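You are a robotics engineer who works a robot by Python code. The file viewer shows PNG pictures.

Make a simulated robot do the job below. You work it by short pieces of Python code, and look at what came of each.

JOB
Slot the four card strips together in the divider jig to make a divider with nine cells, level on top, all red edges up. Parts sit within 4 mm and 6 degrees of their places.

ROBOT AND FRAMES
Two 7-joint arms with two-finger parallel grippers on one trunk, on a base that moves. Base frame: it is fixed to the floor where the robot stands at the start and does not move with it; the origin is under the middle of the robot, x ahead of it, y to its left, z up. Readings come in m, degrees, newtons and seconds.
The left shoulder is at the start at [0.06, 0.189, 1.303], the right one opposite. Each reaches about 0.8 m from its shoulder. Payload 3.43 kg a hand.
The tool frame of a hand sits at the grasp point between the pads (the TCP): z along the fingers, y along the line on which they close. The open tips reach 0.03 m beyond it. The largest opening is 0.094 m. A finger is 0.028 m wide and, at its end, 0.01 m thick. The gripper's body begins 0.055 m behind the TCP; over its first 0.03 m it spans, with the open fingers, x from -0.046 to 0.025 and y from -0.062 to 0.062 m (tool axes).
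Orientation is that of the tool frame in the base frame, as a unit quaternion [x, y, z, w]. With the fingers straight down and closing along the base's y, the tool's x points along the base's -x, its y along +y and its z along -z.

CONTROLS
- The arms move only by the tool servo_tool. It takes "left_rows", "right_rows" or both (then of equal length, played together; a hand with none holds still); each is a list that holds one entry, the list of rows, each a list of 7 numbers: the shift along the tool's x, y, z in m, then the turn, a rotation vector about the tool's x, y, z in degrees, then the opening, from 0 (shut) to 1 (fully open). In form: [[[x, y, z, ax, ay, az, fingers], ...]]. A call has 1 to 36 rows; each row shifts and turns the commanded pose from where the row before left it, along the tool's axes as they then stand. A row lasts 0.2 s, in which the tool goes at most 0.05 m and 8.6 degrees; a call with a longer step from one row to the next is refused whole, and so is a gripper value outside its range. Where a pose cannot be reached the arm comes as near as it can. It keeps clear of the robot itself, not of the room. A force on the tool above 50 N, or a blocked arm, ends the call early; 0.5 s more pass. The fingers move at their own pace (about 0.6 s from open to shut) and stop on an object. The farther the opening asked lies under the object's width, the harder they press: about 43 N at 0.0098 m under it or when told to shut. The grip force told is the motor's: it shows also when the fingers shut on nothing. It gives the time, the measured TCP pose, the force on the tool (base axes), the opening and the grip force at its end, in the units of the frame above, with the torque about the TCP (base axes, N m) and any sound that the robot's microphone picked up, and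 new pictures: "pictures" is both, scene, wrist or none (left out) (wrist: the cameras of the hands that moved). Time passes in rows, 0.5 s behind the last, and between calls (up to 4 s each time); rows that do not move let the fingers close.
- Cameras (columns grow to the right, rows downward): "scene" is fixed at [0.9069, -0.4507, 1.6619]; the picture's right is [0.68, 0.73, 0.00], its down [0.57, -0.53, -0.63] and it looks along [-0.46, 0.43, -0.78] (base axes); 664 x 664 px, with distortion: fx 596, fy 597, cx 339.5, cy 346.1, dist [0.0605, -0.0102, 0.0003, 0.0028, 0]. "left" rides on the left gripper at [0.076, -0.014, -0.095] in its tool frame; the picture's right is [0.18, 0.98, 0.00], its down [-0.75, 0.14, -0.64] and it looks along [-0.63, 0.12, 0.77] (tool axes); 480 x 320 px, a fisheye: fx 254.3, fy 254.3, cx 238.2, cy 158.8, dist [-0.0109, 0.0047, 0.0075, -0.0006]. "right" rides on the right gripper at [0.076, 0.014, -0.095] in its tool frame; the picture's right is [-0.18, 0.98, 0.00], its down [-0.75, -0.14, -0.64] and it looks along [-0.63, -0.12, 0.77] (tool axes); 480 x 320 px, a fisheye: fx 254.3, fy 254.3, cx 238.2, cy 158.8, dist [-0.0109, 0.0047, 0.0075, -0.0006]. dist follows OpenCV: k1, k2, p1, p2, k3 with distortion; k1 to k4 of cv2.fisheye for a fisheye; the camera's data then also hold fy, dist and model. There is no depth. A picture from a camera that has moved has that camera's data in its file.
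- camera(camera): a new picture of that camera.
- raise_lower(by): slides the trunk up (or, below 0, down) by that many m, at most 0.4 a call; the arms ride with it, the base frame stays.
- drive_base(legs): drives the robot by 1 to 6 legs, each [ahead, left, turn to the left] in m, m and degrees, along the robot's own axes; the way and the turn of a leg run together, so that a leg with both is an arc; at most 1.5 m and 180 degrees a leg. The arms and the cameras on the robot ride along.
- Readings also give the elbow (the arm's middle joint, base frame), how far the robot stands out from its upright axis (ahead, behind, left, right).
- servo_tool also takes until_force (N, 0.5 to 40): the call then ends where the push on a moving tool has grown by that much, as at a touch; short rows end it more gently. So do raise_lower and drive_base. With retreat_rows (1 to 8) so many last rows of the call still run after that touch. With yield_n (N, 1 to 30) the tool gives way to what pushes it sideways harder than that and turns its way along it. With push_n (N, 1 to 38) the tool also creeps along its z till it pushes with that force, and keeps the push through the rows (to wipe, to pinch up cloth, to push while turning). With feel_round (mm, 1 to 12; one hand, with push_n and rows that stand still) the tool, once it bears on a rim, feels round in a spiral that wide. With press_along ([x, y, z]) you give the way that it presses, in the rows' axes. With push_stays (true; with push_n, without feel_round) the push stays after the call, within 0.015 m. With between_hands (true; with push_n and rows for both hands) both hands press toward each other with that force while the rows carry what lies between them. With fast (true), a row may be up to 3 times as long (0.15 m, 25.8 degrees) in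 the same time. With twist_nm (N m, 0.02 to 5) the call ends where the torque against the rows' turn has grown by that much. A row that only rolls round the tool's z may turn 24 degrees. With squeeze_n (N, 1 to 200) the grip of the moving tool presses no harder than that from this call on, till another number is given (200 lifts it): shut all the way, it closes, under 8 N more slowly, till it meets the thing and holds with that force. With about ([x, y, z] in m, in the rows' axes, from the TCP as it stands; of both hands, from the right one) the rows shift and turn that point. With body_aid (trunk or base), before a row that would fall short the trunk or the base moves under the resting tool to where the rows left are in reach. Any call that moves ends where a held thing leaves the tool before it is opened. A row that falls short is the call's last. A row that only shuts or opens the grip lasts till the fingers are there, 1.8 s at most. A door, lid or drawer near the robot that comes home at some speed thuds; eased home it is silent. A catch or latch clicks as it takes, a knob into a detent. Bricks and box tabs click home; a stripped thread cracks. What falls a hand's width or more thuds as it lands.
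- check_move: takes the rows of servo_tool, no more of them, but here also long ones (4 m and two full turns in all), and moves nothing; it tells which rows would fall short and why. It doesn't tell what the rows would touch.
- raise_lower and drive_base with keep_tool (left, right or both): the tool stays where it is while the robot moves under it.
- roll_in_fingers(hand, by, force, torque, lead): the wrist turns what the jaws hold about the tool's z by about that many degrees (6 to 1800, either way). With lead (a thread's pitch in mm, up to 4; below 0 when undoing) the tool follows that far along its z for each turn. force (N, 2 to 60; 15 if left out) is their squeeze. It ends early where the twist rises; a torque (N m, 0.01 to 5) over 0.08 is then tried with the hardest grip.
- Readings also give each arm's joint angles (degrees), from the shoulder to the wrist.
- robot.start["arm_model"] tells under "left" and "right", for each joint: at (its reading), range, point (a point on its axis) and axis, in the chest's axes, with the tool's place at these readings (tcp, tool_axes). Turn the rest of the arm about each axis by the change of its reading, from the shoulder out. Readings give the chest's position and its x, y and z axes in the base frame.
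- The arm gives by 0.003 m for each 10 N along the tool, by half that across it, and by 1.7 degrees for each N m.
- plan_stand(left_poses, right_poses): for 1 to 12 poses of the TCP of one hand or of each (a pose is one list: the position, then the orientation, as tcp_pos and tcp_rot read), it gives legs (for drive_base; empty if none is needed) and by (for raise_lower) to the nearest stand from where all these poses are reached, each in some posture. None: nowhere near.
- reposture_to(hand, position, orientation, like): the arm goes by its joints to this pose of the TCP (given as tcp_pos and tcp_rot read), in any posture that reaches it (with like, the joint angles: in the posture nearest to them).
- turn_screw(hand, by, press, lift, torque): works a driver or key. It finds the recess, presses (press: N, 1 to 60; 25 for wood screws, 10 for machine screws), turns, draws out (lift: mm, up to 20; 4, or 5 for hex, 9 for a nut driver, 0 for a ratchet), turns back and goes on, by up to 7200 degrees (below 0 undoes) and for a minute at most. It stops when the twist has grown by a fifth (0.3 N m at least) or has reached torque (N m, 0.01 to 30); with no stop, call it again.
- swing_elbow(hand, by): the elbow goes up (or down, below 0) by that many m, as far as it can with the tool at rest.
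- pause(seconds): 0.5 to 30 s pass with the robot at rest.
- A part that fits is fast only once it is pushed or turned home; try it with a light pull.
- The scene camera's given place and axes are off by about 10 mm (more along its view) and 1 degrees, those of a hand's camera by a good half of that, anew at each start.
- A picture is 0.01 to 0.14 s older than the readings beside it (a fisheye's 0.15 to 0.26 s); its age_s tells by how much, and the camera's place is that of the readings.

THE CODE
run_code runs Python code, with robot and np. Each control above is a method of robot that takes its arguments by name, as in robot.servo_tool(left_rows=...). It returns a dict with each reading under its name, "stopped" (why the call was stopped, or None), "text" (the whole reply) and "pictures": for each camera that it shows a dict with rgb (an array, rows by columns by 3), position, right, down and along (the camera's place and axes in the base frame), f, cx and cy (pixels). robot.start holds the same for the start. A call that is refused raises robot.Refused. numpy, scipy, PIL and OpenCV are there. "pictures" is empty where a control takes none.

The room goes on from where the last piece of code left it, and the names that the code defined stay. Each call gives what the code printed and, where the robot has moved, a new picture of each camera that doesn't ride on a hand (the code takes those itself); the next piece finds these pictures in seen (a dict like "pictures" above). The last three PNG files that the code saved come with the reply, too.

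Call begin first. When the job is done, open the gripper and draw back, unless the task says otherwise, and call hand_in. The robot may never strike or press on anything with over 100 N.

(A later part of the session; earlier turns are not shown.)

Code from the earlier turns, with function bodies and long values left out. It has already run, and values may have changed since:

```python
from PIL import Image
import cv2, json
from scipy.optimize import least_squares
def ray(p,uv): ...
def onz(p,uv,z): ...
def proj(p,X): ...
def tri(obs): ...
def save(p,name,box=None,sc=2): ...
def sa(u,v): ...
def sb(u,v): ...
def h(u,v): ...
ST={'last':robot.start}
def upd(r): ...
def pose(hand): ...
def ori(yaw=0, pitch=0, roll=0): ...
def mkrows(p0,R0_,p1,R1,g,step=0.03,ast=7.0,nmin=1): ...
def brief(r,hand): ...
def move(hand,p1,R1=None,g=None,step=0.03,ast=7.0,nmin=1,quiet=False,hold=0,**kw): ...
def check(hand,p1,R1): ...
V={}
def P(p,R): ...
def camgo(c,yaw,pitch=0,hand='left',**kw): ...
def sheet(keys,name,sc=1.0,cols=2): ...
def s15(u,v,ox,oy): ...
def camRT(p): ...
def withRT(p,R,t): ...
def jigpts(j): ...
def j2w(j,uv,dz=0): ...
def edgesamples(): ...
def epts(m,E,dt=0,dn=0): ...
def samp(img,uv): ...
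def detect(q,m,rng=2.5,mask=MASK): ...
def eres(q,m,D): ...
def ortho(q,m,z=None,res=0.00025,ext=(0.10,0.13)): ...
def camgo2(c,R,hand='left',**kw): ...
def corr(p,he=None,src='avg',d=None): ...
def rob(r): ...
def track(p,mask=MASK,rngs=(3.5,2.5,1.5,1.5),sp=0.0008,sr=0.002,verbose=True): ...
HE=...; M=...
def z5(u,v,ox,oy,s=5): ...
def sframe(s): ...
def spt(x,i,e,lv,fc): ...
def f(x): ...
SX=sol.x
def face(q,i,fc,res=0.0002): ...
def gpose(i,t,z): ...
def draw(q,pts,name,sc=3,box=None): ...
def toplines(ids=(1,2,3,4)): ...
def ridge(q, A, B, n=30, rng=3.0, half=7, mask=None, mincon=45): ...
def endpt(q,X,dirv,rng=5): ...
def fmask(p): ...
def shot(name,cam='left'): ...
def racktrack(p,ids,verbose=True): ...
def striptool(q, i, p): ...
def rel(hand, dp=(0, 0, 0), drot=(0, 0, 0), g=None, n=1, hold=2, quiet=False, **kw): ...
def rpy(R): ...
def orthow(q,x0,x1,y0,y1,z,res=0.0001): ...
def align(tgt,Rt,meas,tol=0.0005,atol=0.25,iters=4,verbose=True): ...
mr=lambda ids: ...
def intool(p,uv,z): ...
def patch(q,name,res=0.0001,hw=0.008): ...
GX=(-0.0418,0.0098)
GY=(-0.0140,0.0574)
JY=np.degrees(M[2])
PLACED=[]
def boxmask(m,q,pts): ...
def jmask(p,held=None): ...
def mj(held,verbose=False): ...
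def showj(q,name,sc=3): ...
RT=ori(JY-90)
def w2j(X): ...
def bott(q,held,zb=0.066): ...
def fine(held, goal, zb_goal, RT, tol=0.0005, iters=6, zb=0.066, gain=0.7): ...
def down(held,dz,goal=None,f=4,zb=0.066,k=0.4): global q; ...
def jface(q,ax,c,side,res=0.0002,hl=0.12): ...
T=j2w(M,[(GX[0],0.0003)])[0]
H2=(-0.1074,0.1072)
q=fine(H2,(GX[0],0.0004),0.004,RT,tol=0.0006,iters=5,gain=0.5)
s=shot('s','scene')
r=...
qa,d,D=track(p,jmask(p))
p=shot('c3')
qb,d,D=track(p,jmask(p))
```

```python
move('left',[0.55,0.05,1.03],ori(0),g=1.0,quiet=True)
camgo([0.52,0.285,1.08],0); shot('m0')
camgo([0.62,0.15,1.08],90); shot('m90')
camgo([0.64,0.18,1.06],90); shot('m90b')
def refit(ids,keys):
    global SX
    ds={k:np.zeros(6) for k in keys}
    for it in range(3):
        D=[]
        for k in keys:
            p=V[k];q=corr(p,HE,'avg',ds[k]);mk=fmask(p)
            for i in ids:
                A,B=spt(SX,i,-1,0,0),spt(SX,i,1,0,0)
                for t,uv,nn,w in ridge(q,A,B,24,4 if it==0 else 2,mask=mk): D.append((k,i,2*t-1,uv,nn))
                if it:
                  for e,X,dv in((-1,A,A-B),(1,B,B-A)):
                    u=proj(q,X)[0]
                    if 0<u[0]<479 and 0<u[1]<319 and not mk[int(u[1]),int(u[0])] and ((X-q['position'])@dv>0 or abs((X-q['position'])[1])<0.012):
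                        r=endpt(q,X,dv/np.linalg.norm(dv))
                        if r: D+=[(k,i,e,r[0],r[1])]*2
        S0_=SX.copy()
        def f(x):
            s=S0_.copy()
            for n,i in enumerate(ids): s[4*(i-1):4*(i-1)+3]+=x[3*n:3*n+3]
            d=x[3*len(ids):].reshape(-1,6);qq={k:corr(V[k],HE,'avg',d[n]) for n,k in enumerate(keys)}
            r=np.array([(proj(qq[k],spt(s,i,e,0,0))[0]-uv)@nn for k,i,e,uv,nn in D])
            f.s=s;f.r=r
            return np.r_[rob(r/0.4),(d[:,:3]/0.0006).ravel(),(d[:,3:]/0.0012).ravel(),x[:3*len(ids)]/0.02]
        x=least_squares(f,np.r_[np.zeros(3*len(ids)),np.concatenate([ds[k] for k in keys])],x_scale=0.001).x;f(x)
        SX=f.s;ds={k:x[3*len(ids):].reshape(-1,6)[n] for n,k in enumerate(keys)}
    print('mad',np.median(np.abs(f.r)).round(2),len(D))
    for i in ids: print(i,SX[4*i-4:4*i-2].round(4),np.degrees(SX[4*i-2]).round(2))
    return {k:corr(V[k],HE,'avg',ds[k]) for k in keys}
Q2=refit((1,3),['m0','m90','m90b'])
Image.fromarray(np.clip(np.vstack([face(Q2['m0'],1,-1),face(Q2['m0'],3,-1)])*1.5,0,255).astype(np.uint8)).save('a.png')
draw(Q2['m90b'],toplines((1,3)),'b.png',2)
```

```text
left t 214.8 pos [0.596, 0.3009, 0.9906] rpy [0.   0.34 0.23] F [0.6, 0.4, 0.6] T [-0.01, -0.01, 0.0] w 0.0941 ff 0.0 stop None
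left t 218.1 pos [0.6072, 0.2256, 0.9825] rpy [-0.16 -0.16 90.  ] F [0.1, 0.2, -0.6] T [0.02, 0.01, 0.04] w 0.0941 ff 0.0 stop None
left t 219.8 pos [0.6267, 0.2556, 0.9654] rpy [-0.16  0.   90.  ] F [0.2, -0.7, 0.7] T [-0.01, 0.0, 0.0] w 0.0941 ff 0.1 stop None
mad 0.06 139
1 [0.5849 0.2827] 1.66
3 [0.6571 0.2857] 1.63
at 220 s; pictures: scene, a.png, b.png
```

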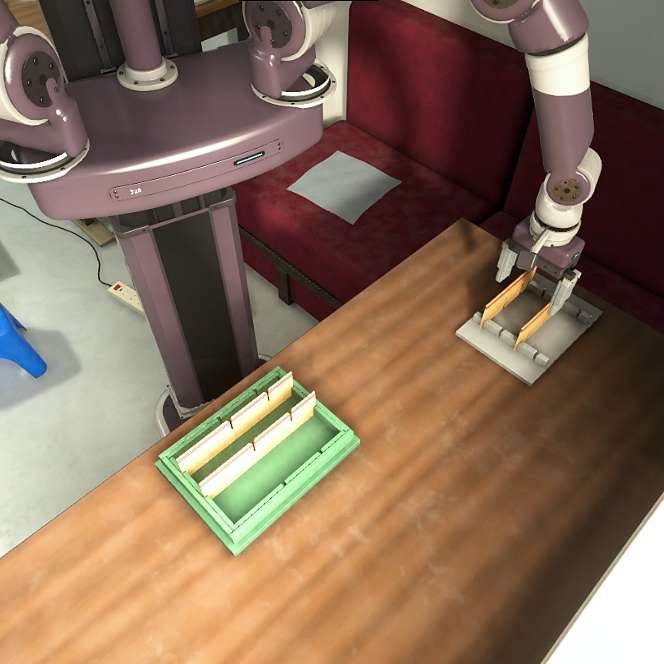

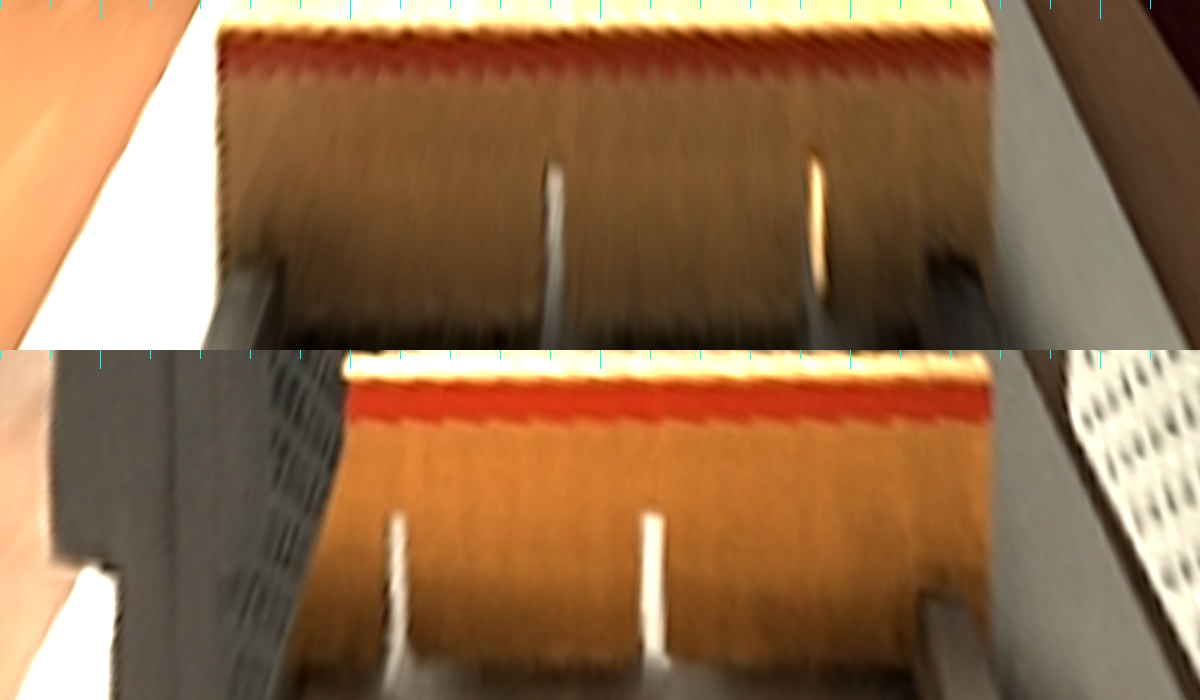

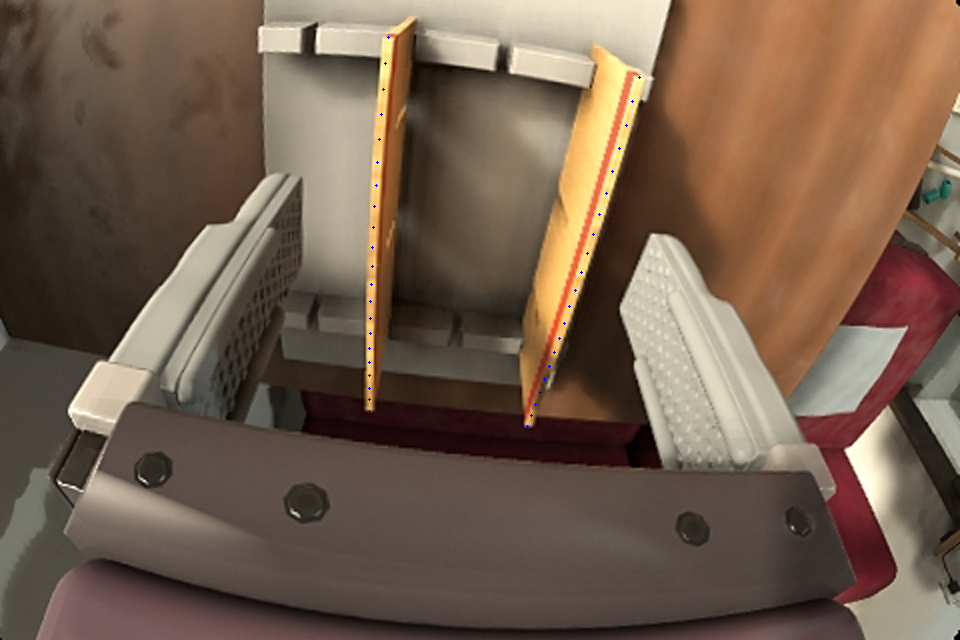

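```python
SX[19]=0.155
p3,y3=gpose(3,-0.0156,0.96)
move('left',p3,ori(y3+90),g=0.2,hold=4)
q=align(np.r_[p3[:2],0.95],ori(y3+90),mr((1,3)),tol=0.001,atol=0.4,iters=3)
rel('left',np.r_[p3[:2],0.915]-q['tt'],n=7,hold=4,until_force=5)
q=align(np.r_[p3[:2],0.915],ori(y3+90),mr((1,3)),tol=0.0008,atol=0.4,iters=2)
c,e=striptool(q,3,V['tmp'])
assert abs(c[0])<0.0012
rel('left',g=0.1,hold=2,quiet=True)
rel('left',g=0.0,hold=7,squeeze_n=30)
p=shot('g3');q=racktrack(p,(1,3));print(q['tt'],rpy(q['Rt']));E3=q['Rt'].inv().apply(np.array([spt(SX,3,-1,0,0),spt(SX,3,1,0,0)])-q['tt']);print(E3*1000)
rel('left',(0,0,0.025),n=8,hold=1,until_force=8)
if not ST['last']['stopped']:
    rel('left',(0,0,0.08),n=5,hold=3)
p=shot('h3')
Image.fromarray(np.hstack([cv2.resize(V[k]['rgb'][0:100,230:290],None,fx=8,fy=8,interpolation=cv2.INTER_CUBIC) for k in('g1e','g3','h3')])).save('a.png')
```

```text
left t 221.5 pos [0.6554, 0.2701, 0.9609] rpy [ 0.24 -0.25 91.78] F [-1.2, 0.6, 0.2] T [-0.01, -0.02, 0.01] w 0.0376 ff 0.6 stop None
 err mm [  0.6  -0.2 -10.9] deg [-0.17 -0.27 -0.19]
 err mm [ 0.03 -0.71  0.13] deg [ 0.15 -0.04 -0.06]
left t 225.6 pos [0.6568, 0.2687, 0.9156] rpy [ 0.16  0.16 91.62] F [0.4, 0.1, -1.3] T [0.0, 0.01, 0.01] w 0.0188 ff 0.0 stop None
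 err mm [ 0.47  0.54 -0.95] deg [ 0.11 -0.05 -0.05]
strip 3 n 25 y0 -0.74 mm, heading 0.02 deg ends x [ 61.4 -93.6] depth [7.9 7.6] width px 7.3
left t 229.2 pos [0.6567, 0.2687, 0.916] rpy [ 0.   0.  91.3] F [-0.4, -0.5, 1.1] T [-0.15, -0.02, 0.03] w 0.002 ff 26.6 stop None
racktrack 29 mad 0.09 [0.9 1.  1.2] [-0.01  0.02 -0.01]
[0.65773944 0.26944624 0.91737067] [-0.000e+00  2.000e-02  9.127e+01]
[[ 61.23984755  -0.15876578   9.24852126]
 [-93.75710198   0.81177631   9.18782598]]
left t 231.2 pos [0.6565, 0.2687, 0.9389] rpy [-8.000e-02 -2.400e-01  9.113e+01] F [0.6, -0.8, 0.7] T [0.02, 0.02, -0.02] w 0.002 ff 27.1 stop None
left t 232.9 pos [0.6585, 0.2693, 1.0197] rpy [ 8.000e-02 -2.400e-01  9.113e+01] F [1.1, -0.1, -0.2] T [0.01, -0.01, 0.01] w 0.002 ff 26.9 stop None
at 233 s; pictures: scene, a.png
```

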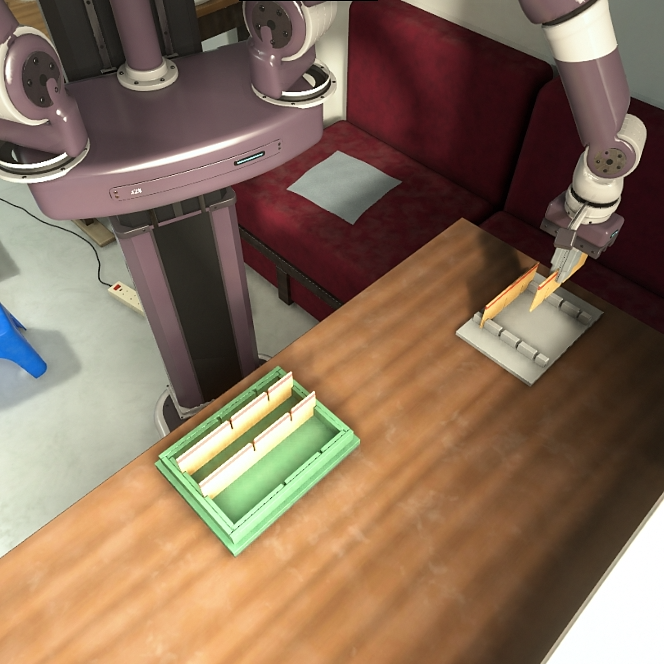

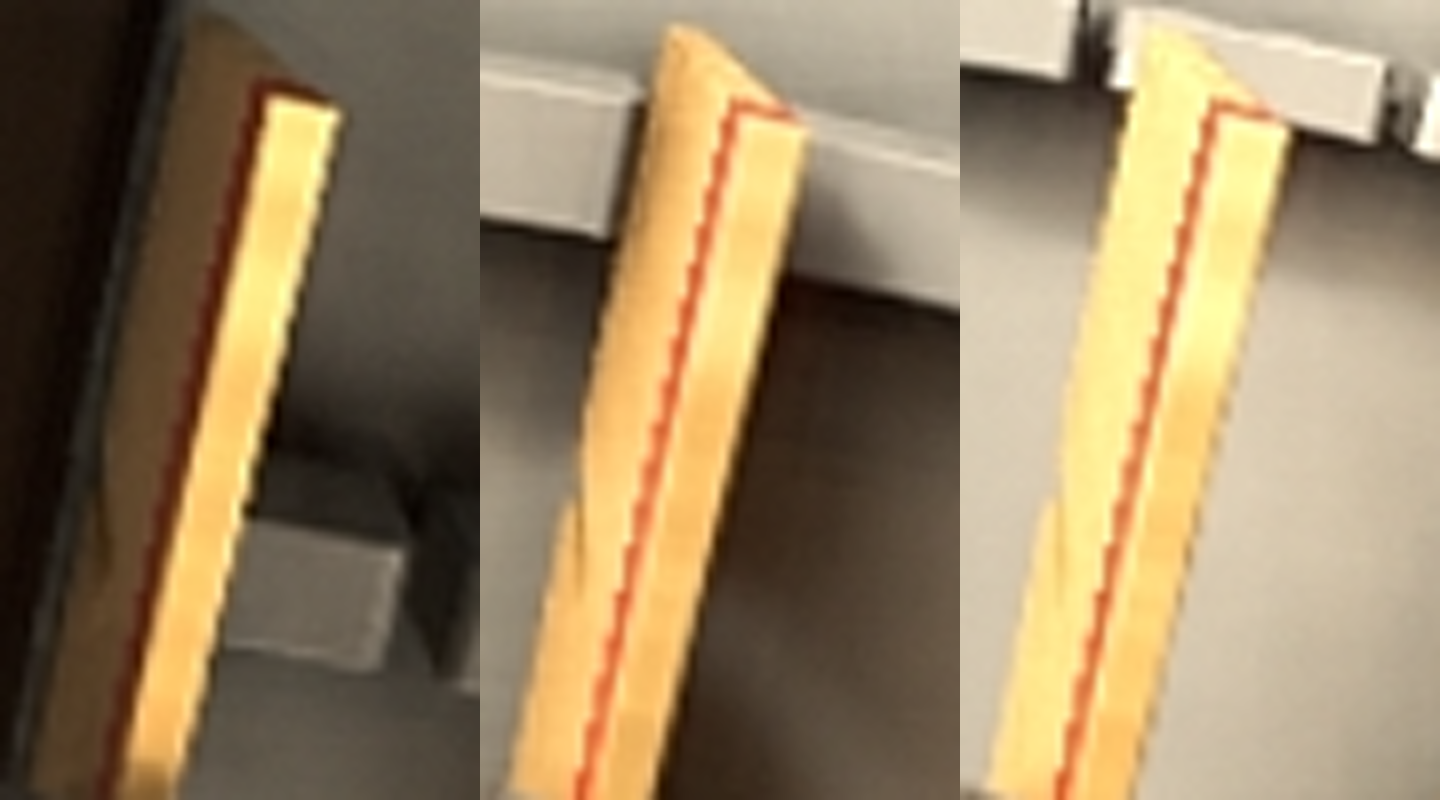

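```python
print(intool(V['h3'],[z5(292,119,230,0,8)],0.008)*1000,intool(V['h3'],[z5(203,26,230,0,8)],0.068)*1000)
H3=(-0.0937,0.0613);ZB=0.068
RS=ori(JY)
# TCP so that the strip's middle is on the jig's middle line
T=j2w(M,[(np.mean(H3),GY[0])])[0]
print(T)
move('left',[0.58,0.05,1.04],ori(45),step=0.025,ast=6,quiet=True)
move('left',[T[0],T[1],1.03],RS,step=0.025,ast=6,hold=2)
q=align([T[0],T[1],1.005],RS,mj(H3,True),tol=0.002,atol=0.5,iters=2)
print((bott(q,H3,ZB)*1000).round(1))
showj(q,'a.png',3)
```

```text
[[61.3998029  -0.38347606  8.        ]] [[61.28763988 -0.49268441 68.        ]]
[ 0.49950063 -0.2605412   0.88298809]
left t 239.5 pos [0.4998, -0.2615, 1.0268] rpy [ 0.11 -0.12  1.95] F [1.4, 0.9, -0.2] T [-0.02, 0.03, 0.02] w 0.002 ff 26.5 stop None
track n 247 mad 0.12 [ 0.6  0.8 -0.4] [-0.03  0.07 -0.02]
   pts x-walls 115 y-walls 132
 err mm [ -1.25   0.73 -21.6 ] deg [-0.03  0.1  -0.23]
track n 252 mad 0.12 [-0.4  1.   0.7] [ 0.07  0.06 -0.05]
   pts x-walls 120 y-walls 132
 err mm [ 1.17 -0.13 -0.45] deg [-0.16  0.02  0.25]
[[ 76.4 -14.1  54.5]
 [-78.6 -13.4  54.4]]
at 241 s; pictures: scene, a.png
```

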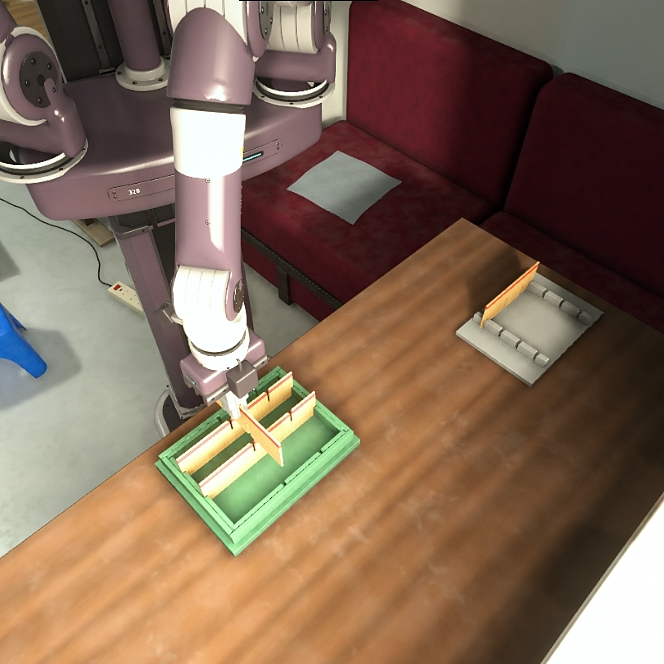

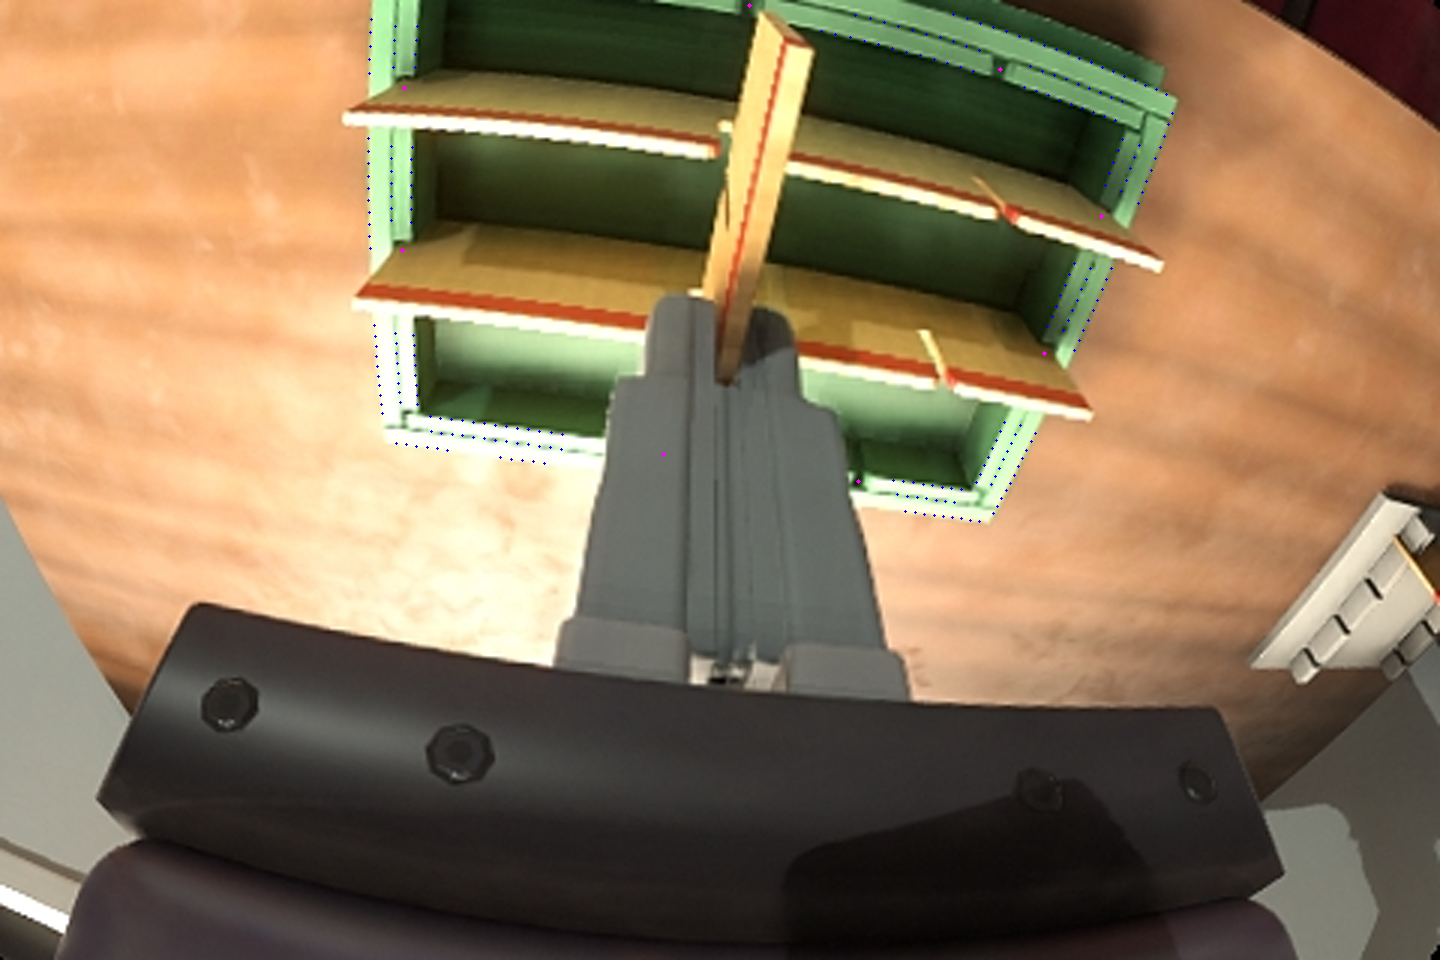

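```python
G3=(0.0,-0.0136)
q=fine(H3,G3,0.040,RS,tol=0.0005,iters=4,zb=ZB,gain=0.5)
for dz in (0.004,0.006,0.008,0.008,0.005):
    if down(H3,dz,G3,f=4,k=0.5,zb=ZB)['stopped']: break
showj(q,'a.png',2)
s=shot('s','scene');save(s,'b.png',(140,350,380,570),4)
```

```text
ends [[76.3, -14.1, 54.5], [-78.7, -13.4, 54.4]] err [  1.15   0.13 -14.49] rot [-0.16  0.04  0.25]
 ends [[77.3, -13.0, 40.3], [-77.7, -12.3, 40.1]] err [ 0.25 -0.9  -0.2 ] rot [-0.14  0.04  0.26]
 ends [[77.1, -12.9, 38.7], [-77.9, -13.5, 39.8]] err [ 0.44 -0.39  0.73] rot [ 0.21 -0.38 -0.25]
left t 245.1 pos [0.4999, -0.2607, 0.988] rpy [-0.11  0.35  1.83] F [-0.3, -0.7, 0.2] T [0.0, 0.0, 0.01] w 0.002 ff 26.7 stop None
 ends [[77.7, -13.3, 36.0], [-77.3, -14.0, 37.1]] [-0.13  0.41  1.91]
left t 246.7 pos [0.5002, -0.2615, 0.982] rpy [-0.11  0.35  1.83] F [0.2, 0.2, -0.1] T [0.0, -0.04, 0.01] w 0.002 ff 27.0 stop None
 ends [[77.7, -13.4, 30.0], [-77.3, -14.1, 30.9]] [-0.12  0.34  1.92]
left t 248.5 pos [0.5002, -0.2596, 0.9718] rpy [-0.11  0.35  1.83] F [0.1, 0.7, -0.3] T [-0.02, -0.01, -0.01] w 0.002 ff 27.1 stop None
 ends [[76.7, -13.1, 20.7], [-78.3, -13.8, 21.8]] [-0.18  0.4   1.92]
left t 250.3 pos [0.4989, -0.2601, 0.9656] rpy [-0.11  0.35  1.83] F [-0.1, 0.1, 0.3] T [0.0, 0.03, 0.03] w 0.002 ff 26.9 stop None
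 ends [[77.1, -13.2, 13.9], [-77.9, -13.9, 14.8]] [-0.17  0.32  1.92]
left t 251.7 pos [0.4998, -0.2613, 0.9601] rpy [-0.11  0.35  1.83] F [0.1, 0.1, -0.3] T [-0.01, -0.02, -0.02] w 0.002 ff 26.9 stop None
 ends [[78.1, -13.0, 8.3], [-76.9, -13.8, 9.2]] [-0.15  0.36  1.95]
at 252 s; pictures: scene, a.png, b.png
```

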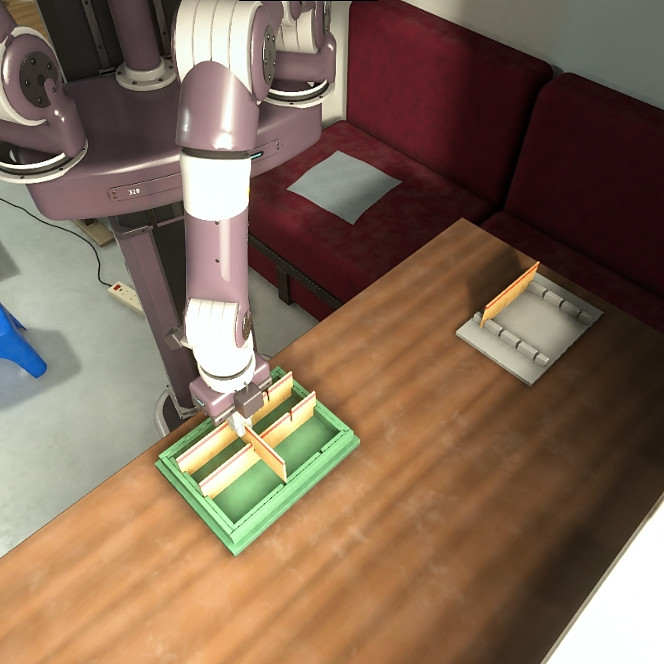

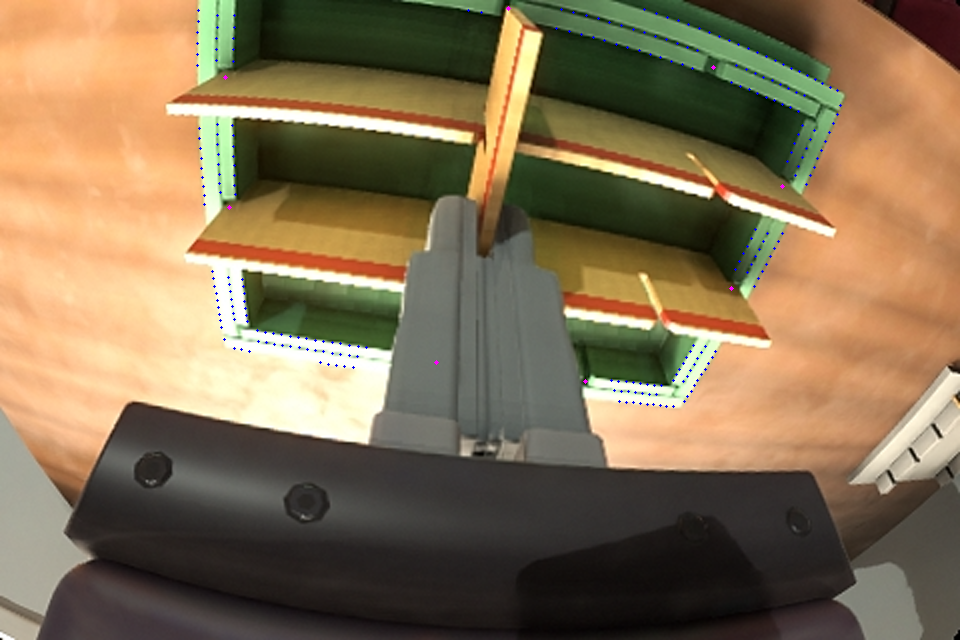

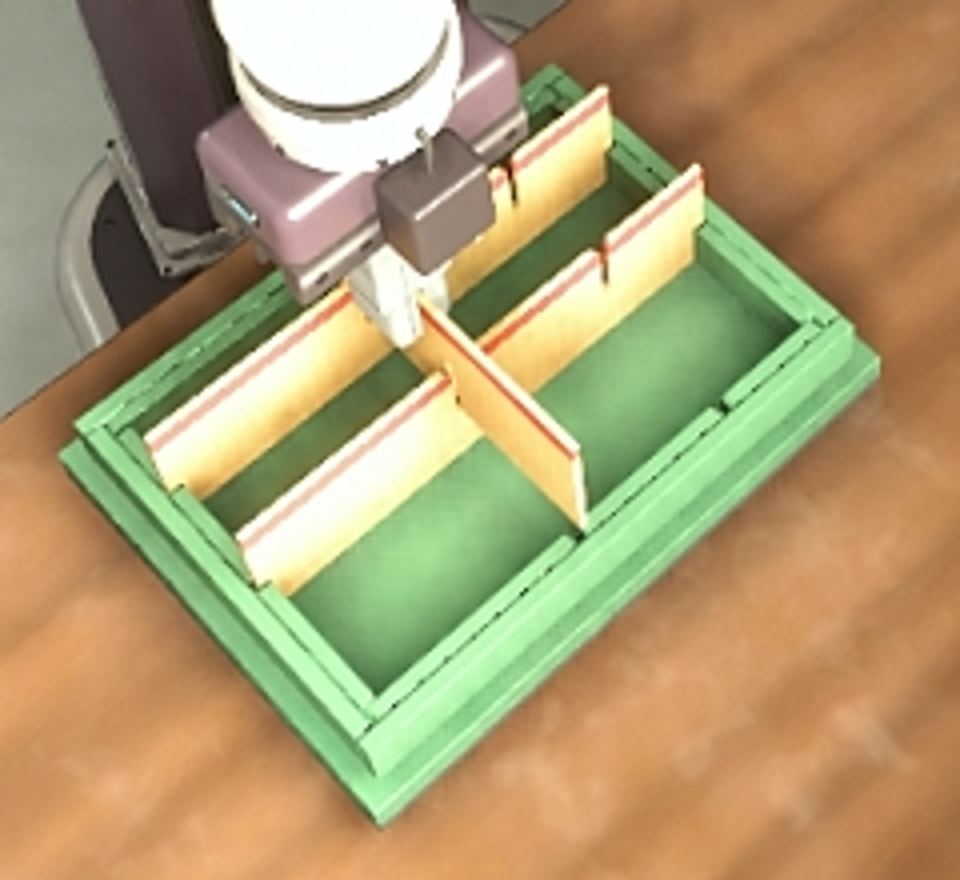

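```python
G3=(0.0,-0.0137)
for dz in (0.003,0.003,0.003,0.003,0.005,0.006):
    if down(H3,dz,G3,f=5,k=0.4,zb=ZB)['stopped']: break
r=upd(robot.pause(seconds=1.5));brief(r,'left')
showj(q,'a.png',2)
s=shot('s','scene');save(s,'b.png',(140,350,380,570),4)
```

```text
left t 253.1 pos [0.4992, -0.2594, 0.957] rpy [-0.22  0.35  1.83] F [0.0, -1.0, 0.2] T [-0.04, 0.0, -0.03] w 0.002 ff 27.3 stop None
 ends [[77.8, -12.4, 5.3], [-77.2, -13.0, 6.2]] [-0.24  0.33  1.91]
left t 254.3 pos [0.4996, -0.2591, 0.9534] rpy [-0.11  0.35  1.83] F [-0.6, -0.4, 0.4] T [-0.03, -0.01, -0.05] w 0.002 ff 26.8 stop None
 ends [[77.2, -12.4, 2.3], [-77.8, -13.1, 3.2]] [-0.17  0.36  1.92]
left t 255.5 pos [0.5002, -0.2598, 0.95] rpy [-0.22  0.46  1.83] F [-0.8, -1.0, 0.1] T [-0.01, 0.02, 0.0] w 0.002 ff 27.6 stop None
 ends [[78.0, -12.8, -0.8], [-77.0, -13.6, 0.4]] [-0.15  0.43  1.93]
left t 256.7 pos [0.5, -0.26, 0.9482] rpy [-0.01 -0.34  2.06] F [-2.5, 0.6, 4.7] T [0.03, -0.18, 0.04] w 0.002 ff 26.5 stop None
 ends [[77.9, -13.2, -1.6], [-77.1, -14.3, -2.5]] [ 0.07 -0.33  2.07]
left t 257.9 pos [0.4999, -0.2601, 0.9479] rpy [-0.12 -0.34  1.83] F [-2.0, -0.2, 2.3] T [-0.01, 0.02, -0.07] w 0.002 ff 26.6 stop stopped in row 3 (left hand): the force on the tool changed by as much as was asked; the commanded pose now lies on the row's line, as far along as the tool got
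 ends [[77.8, -13.7, -2.0], [-77.2, -14.3, -3.0]] [ 0.05 -0.37  1.9 ]
left t 259.4 pos [0.5003, -0.2598, 0.9484] rpy [-0.23  0.    1.95] F [-5.8, -1.4, 4.3] T [-0.05, 0.0, -0.01] w 0.002 ff 26.6 stop None
at 259 s; pictures: scene, a.png, b.png
```

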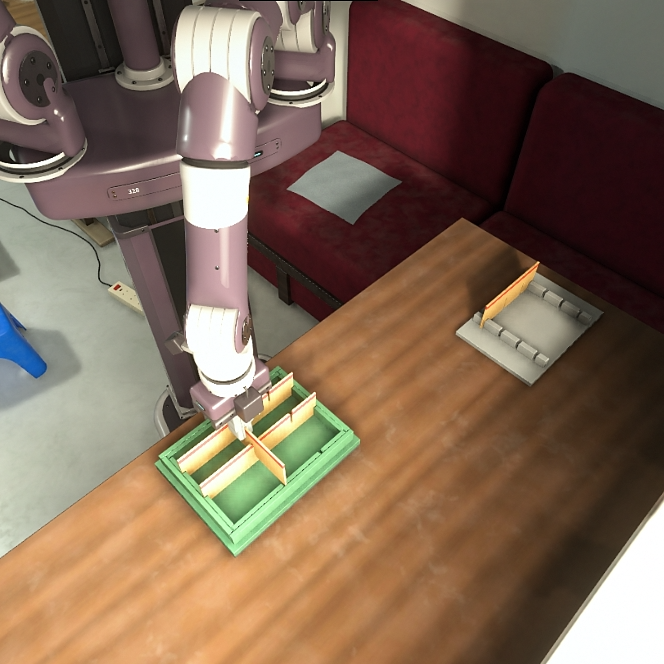

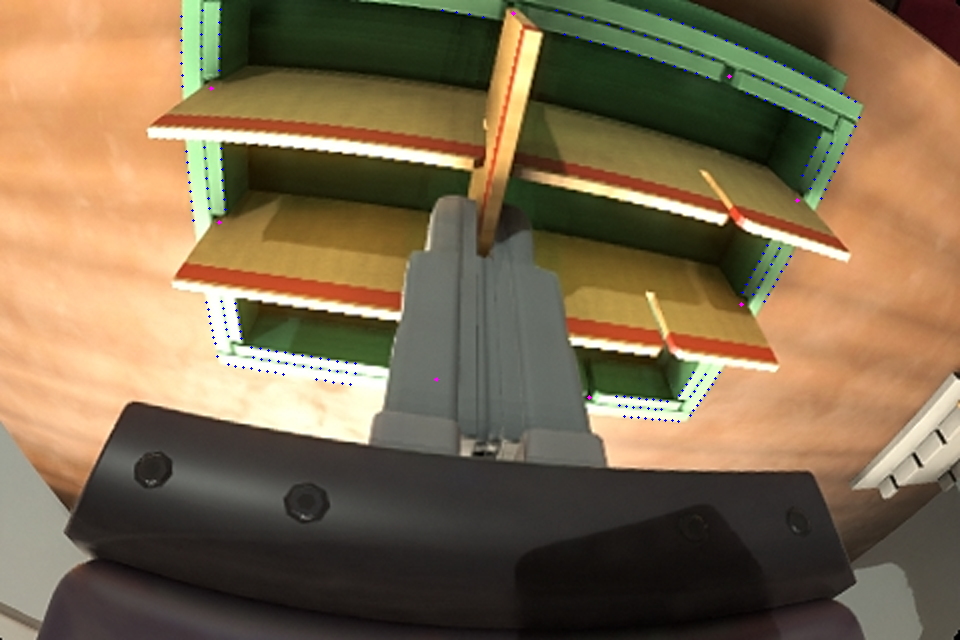

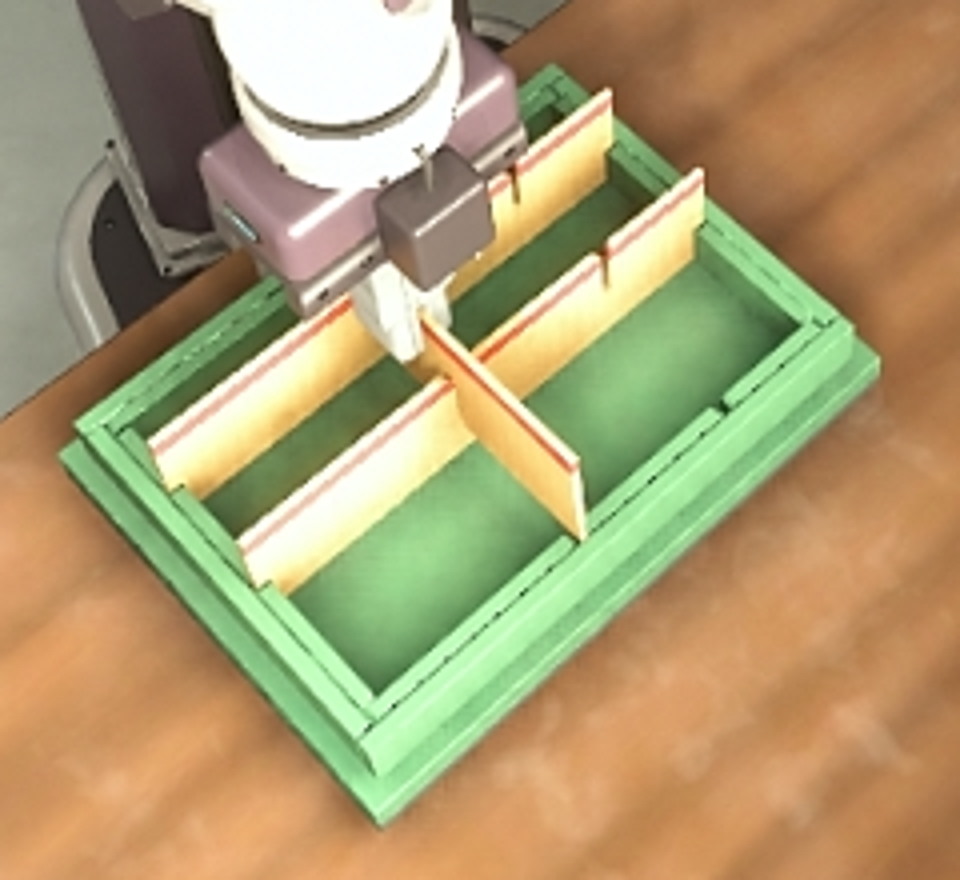

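```python
rel('left',(-0.0012,0,0.002),n=2,hold=4)
r=upd(robot.pause(seconds=1.5));brief(r,'left')
q=mj(H3)();print(' ends',(bott(q,H3,ZB)*1000).round(1).tolist(),rpy(q['Rt']))
Image.fromarray(np.hstack([cv2.resize(V[k]['rgb'][0:100,225:290],None,fx=8,fy=8,interpolation=cv2.INTER_CUBIC) for k in('h3','tmp')])).save('a.png')
s=shot('s','scene');save(s,'b.png',(220,400,330,510),8)
```

```text
left t 260.7 pos [0.4991, -0.2597, 0.9497] rpy [-0.23  0.12  2.06] F [0.1, 0.5, 0.1] T [0.0, 0.02, 0.01] w 0.002 ff 27.6 stop None
left t 262.2 pos [0.499, -0.2597, 0.9496] rpy [-0.23  0.12  1.95] F [-0.3, -0.7, -0.5] T [-0.01, -0.01, 0.0] w 0.002 ff 26.6 stop None
 ends [[77.7, -13.1, -1.6], [-77.3, -13.8, -1.4]] [-0.16  0.07  1.92]
at 262 s; pictures: scene, a.png, b.png
```

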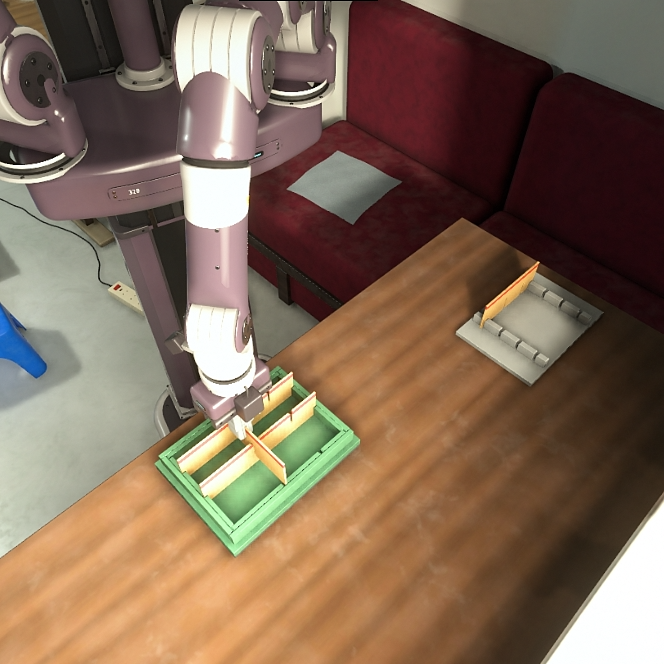

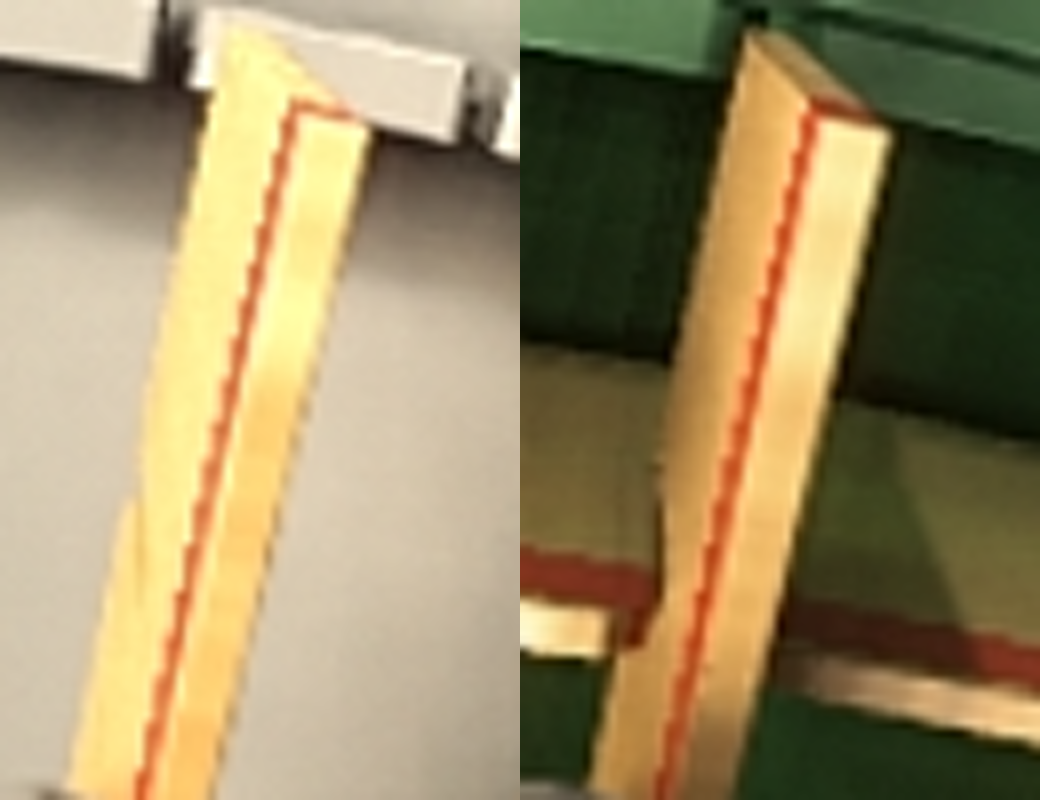

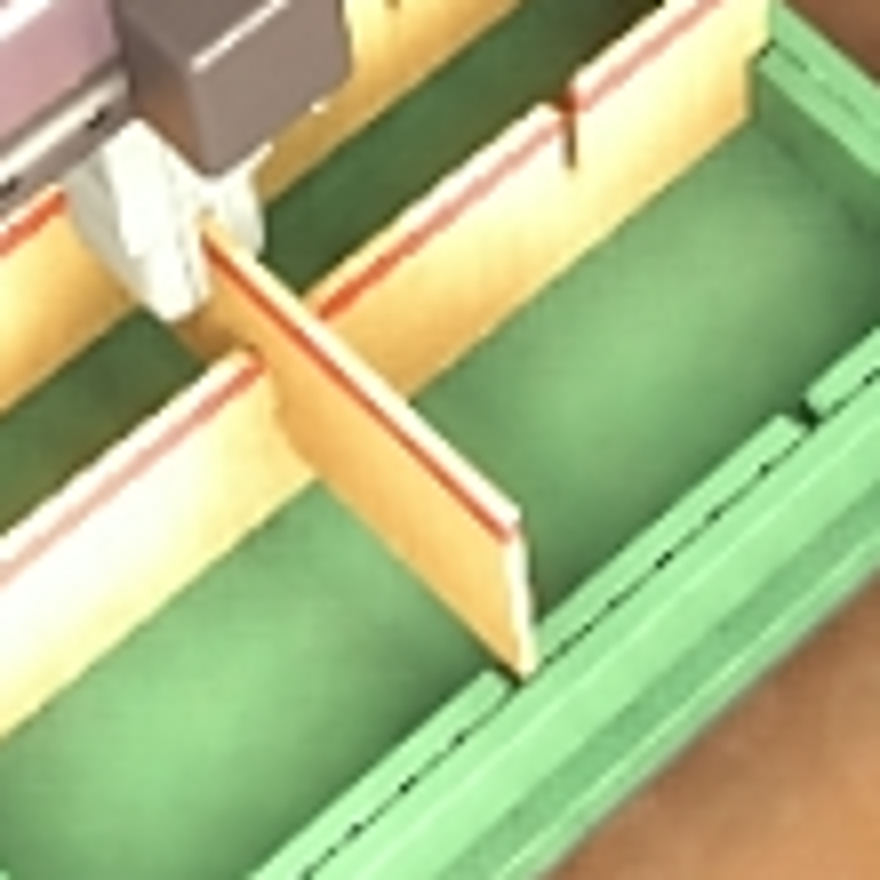

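```python
G3=(-0.0007,-0.0138)
rel('left',(-0.0008,-0.0002,0),n=1,hold=4)
q=mj(H3)();print(' ends',(bott(q,H3,ZB)*1000).round(1).tolist(),rpy(q['Rt']))
for dz in (0.003,0.004,0.005):
    if down(H3,dz,G3,f=5,k=0.4,zb=ZB)['stopped']: break
r=upd(robot.pause(seconds=1.5));brief(r,'left')
s=shot('s','scene');save(s,'b.png',(140,350,380,570),4)
```

```text
left t 263.3 pos [0.4991, -0.2606, 0.9493] rpy [-0.23  0.12  1.95] F [-0.6, 0.5, 0.0] T [-0.03, -0.03, 0.01] w 0.002 ff 26.7 stop None
 ends [[76.9, -13.4, -1.4], [-78.1, -14.1, -1.2]] [-0.19  0.08  1.91]
left t 264.5 pos [0.4979, -0.2613, 0.9496] rpy [0.   0.11 1.6 ] F [2.2, 2.2, 3.1] T [0.15, 0.02, -0.17] w 0.002 ff 26.6 stop None
 ends [[76.0, -14.7, -2.3], [-79.0, -14.8, -1.9]] [0.05 0.14 1.71]
left t 265.6 pos [0.4978, -0.2613, 0.9491] rpy [0.23 0.11 1.6 ] F [0.6, 1.6, 0.4] T [0.06, -0.06, -0.06] w 0.002 ff 27.0 stop stopped in row 3 (left hand): the force on the tool changed by as much as was asked; the commanded pose now lies on the row's line, as far along as the tool got
 ends [[75.8, -14.1, -2.9], [-79.2, -14.2, -2.5]] [0.32 0.14 1.7 ]
left t 267.1 pos [0.4979, -0.2613, 0.9494] rpy [0.35 0.22 1.49] F [-0.2, 0.7, -1.1] T [0.14, -0.05, -0.05] w 0.002 ff 26.5 stop None
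at 267 s; pictures: scene, b.png
```

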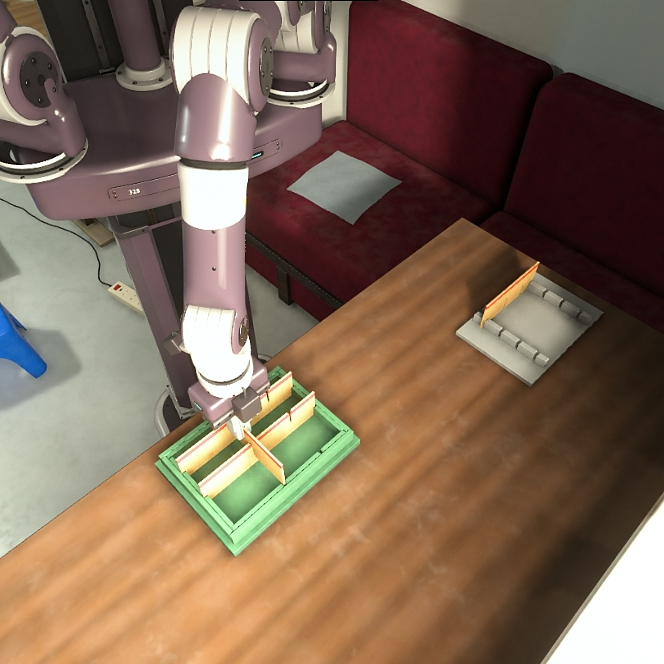

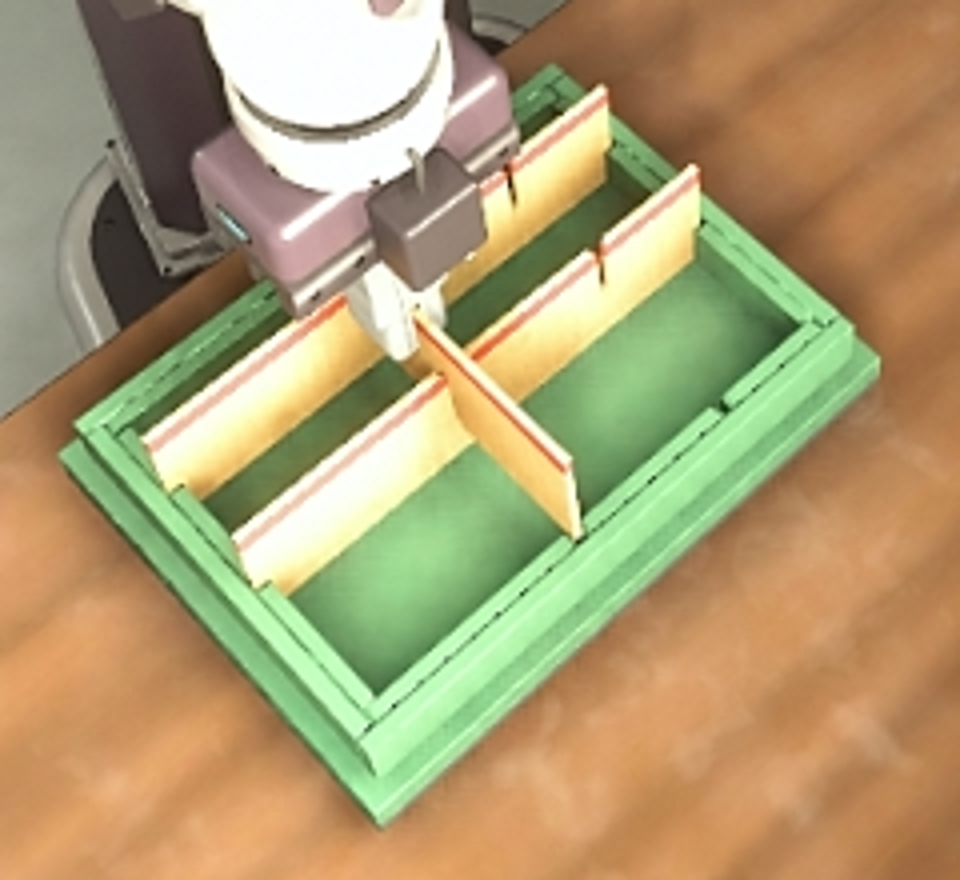

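```python
G3=(-0.0005,-0.0137)
rel('left',(0.0006,0.0004,0.0),n=1,hold=4)
q=mj(H3)();print(' ends',(bott(q,H3,ZB)*1000).round(1).tolist(),rpy(q['Rt']))
for dz in (0.003,0.004,0.005):
    if down(H3,dz,G3,f=8,k=0.25,zb=ZB)['stopped']: break
r=upd(robot.pause(seconds=1.5));brief(r,'left')
s=shot('s','scene');save(s,'b.png',(140,350,380,570),4)
```

```text
left t 268.1 pos [0.4983, -0.2607, 0.9476] rpy [0.12 0.23 1.49] F [0.6, -0.1, -0.1] T [0.02, -0.02, -0.01] w 0.002 ff 26.4 stop None
 ends [[76.6, -14.2, -3.6], [-78.4, -14.3, -2.9]] [0.17 0.26 1.72]
left t 269.3 pos [0.4982, -0.2611, 0.9458] rpy [0.12 0.23 1.6 ] F [0.6, -0.2, 0.7] T [-0.03, -0.03, 0.04] w 0.002 ff 26.4 stop None
 ends [[75.9, -14.2, -5.4], [-79.1, -14.3, -4.9]] [0.11 0.19 1.71]
left t 270.5 pos [0.4987, -0.2607, 0.941] rpy [0.12 0.23 1.6 ] F [-0.4, -0.3, -0.5] T [-0.01, -0.02, 0.01] w 0.002 ff 26.5 stop None
 ends [[77.0, -13.9, -11.0], [-78.0, -14.1, -10.4]] [0.12 0.22 1.74]
left t 271.9 pos [0.4996, -0.2616, 0.9363] rpy [0.23 0.23 1.49] F [-0.8, 0.3, 0.2] T [0.09, -0.03, 0.0] w 0.002 ff 27.7 stop None
 ends [[76.7, -14.1, -14.8], [-78.3, -14.2, -14.3]] [0.2  0.22 1.7 ]
left t 273.4 pos [0.4996, -0.2617, 0.9363] rpy [0.23 0.23 1.49] F [0.4, 0.9, -0.1] T [0.08, 0.03, 0.02] w 0.002 ff 26.7 stop None
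at 273 s; pictures: scene, b.png
```

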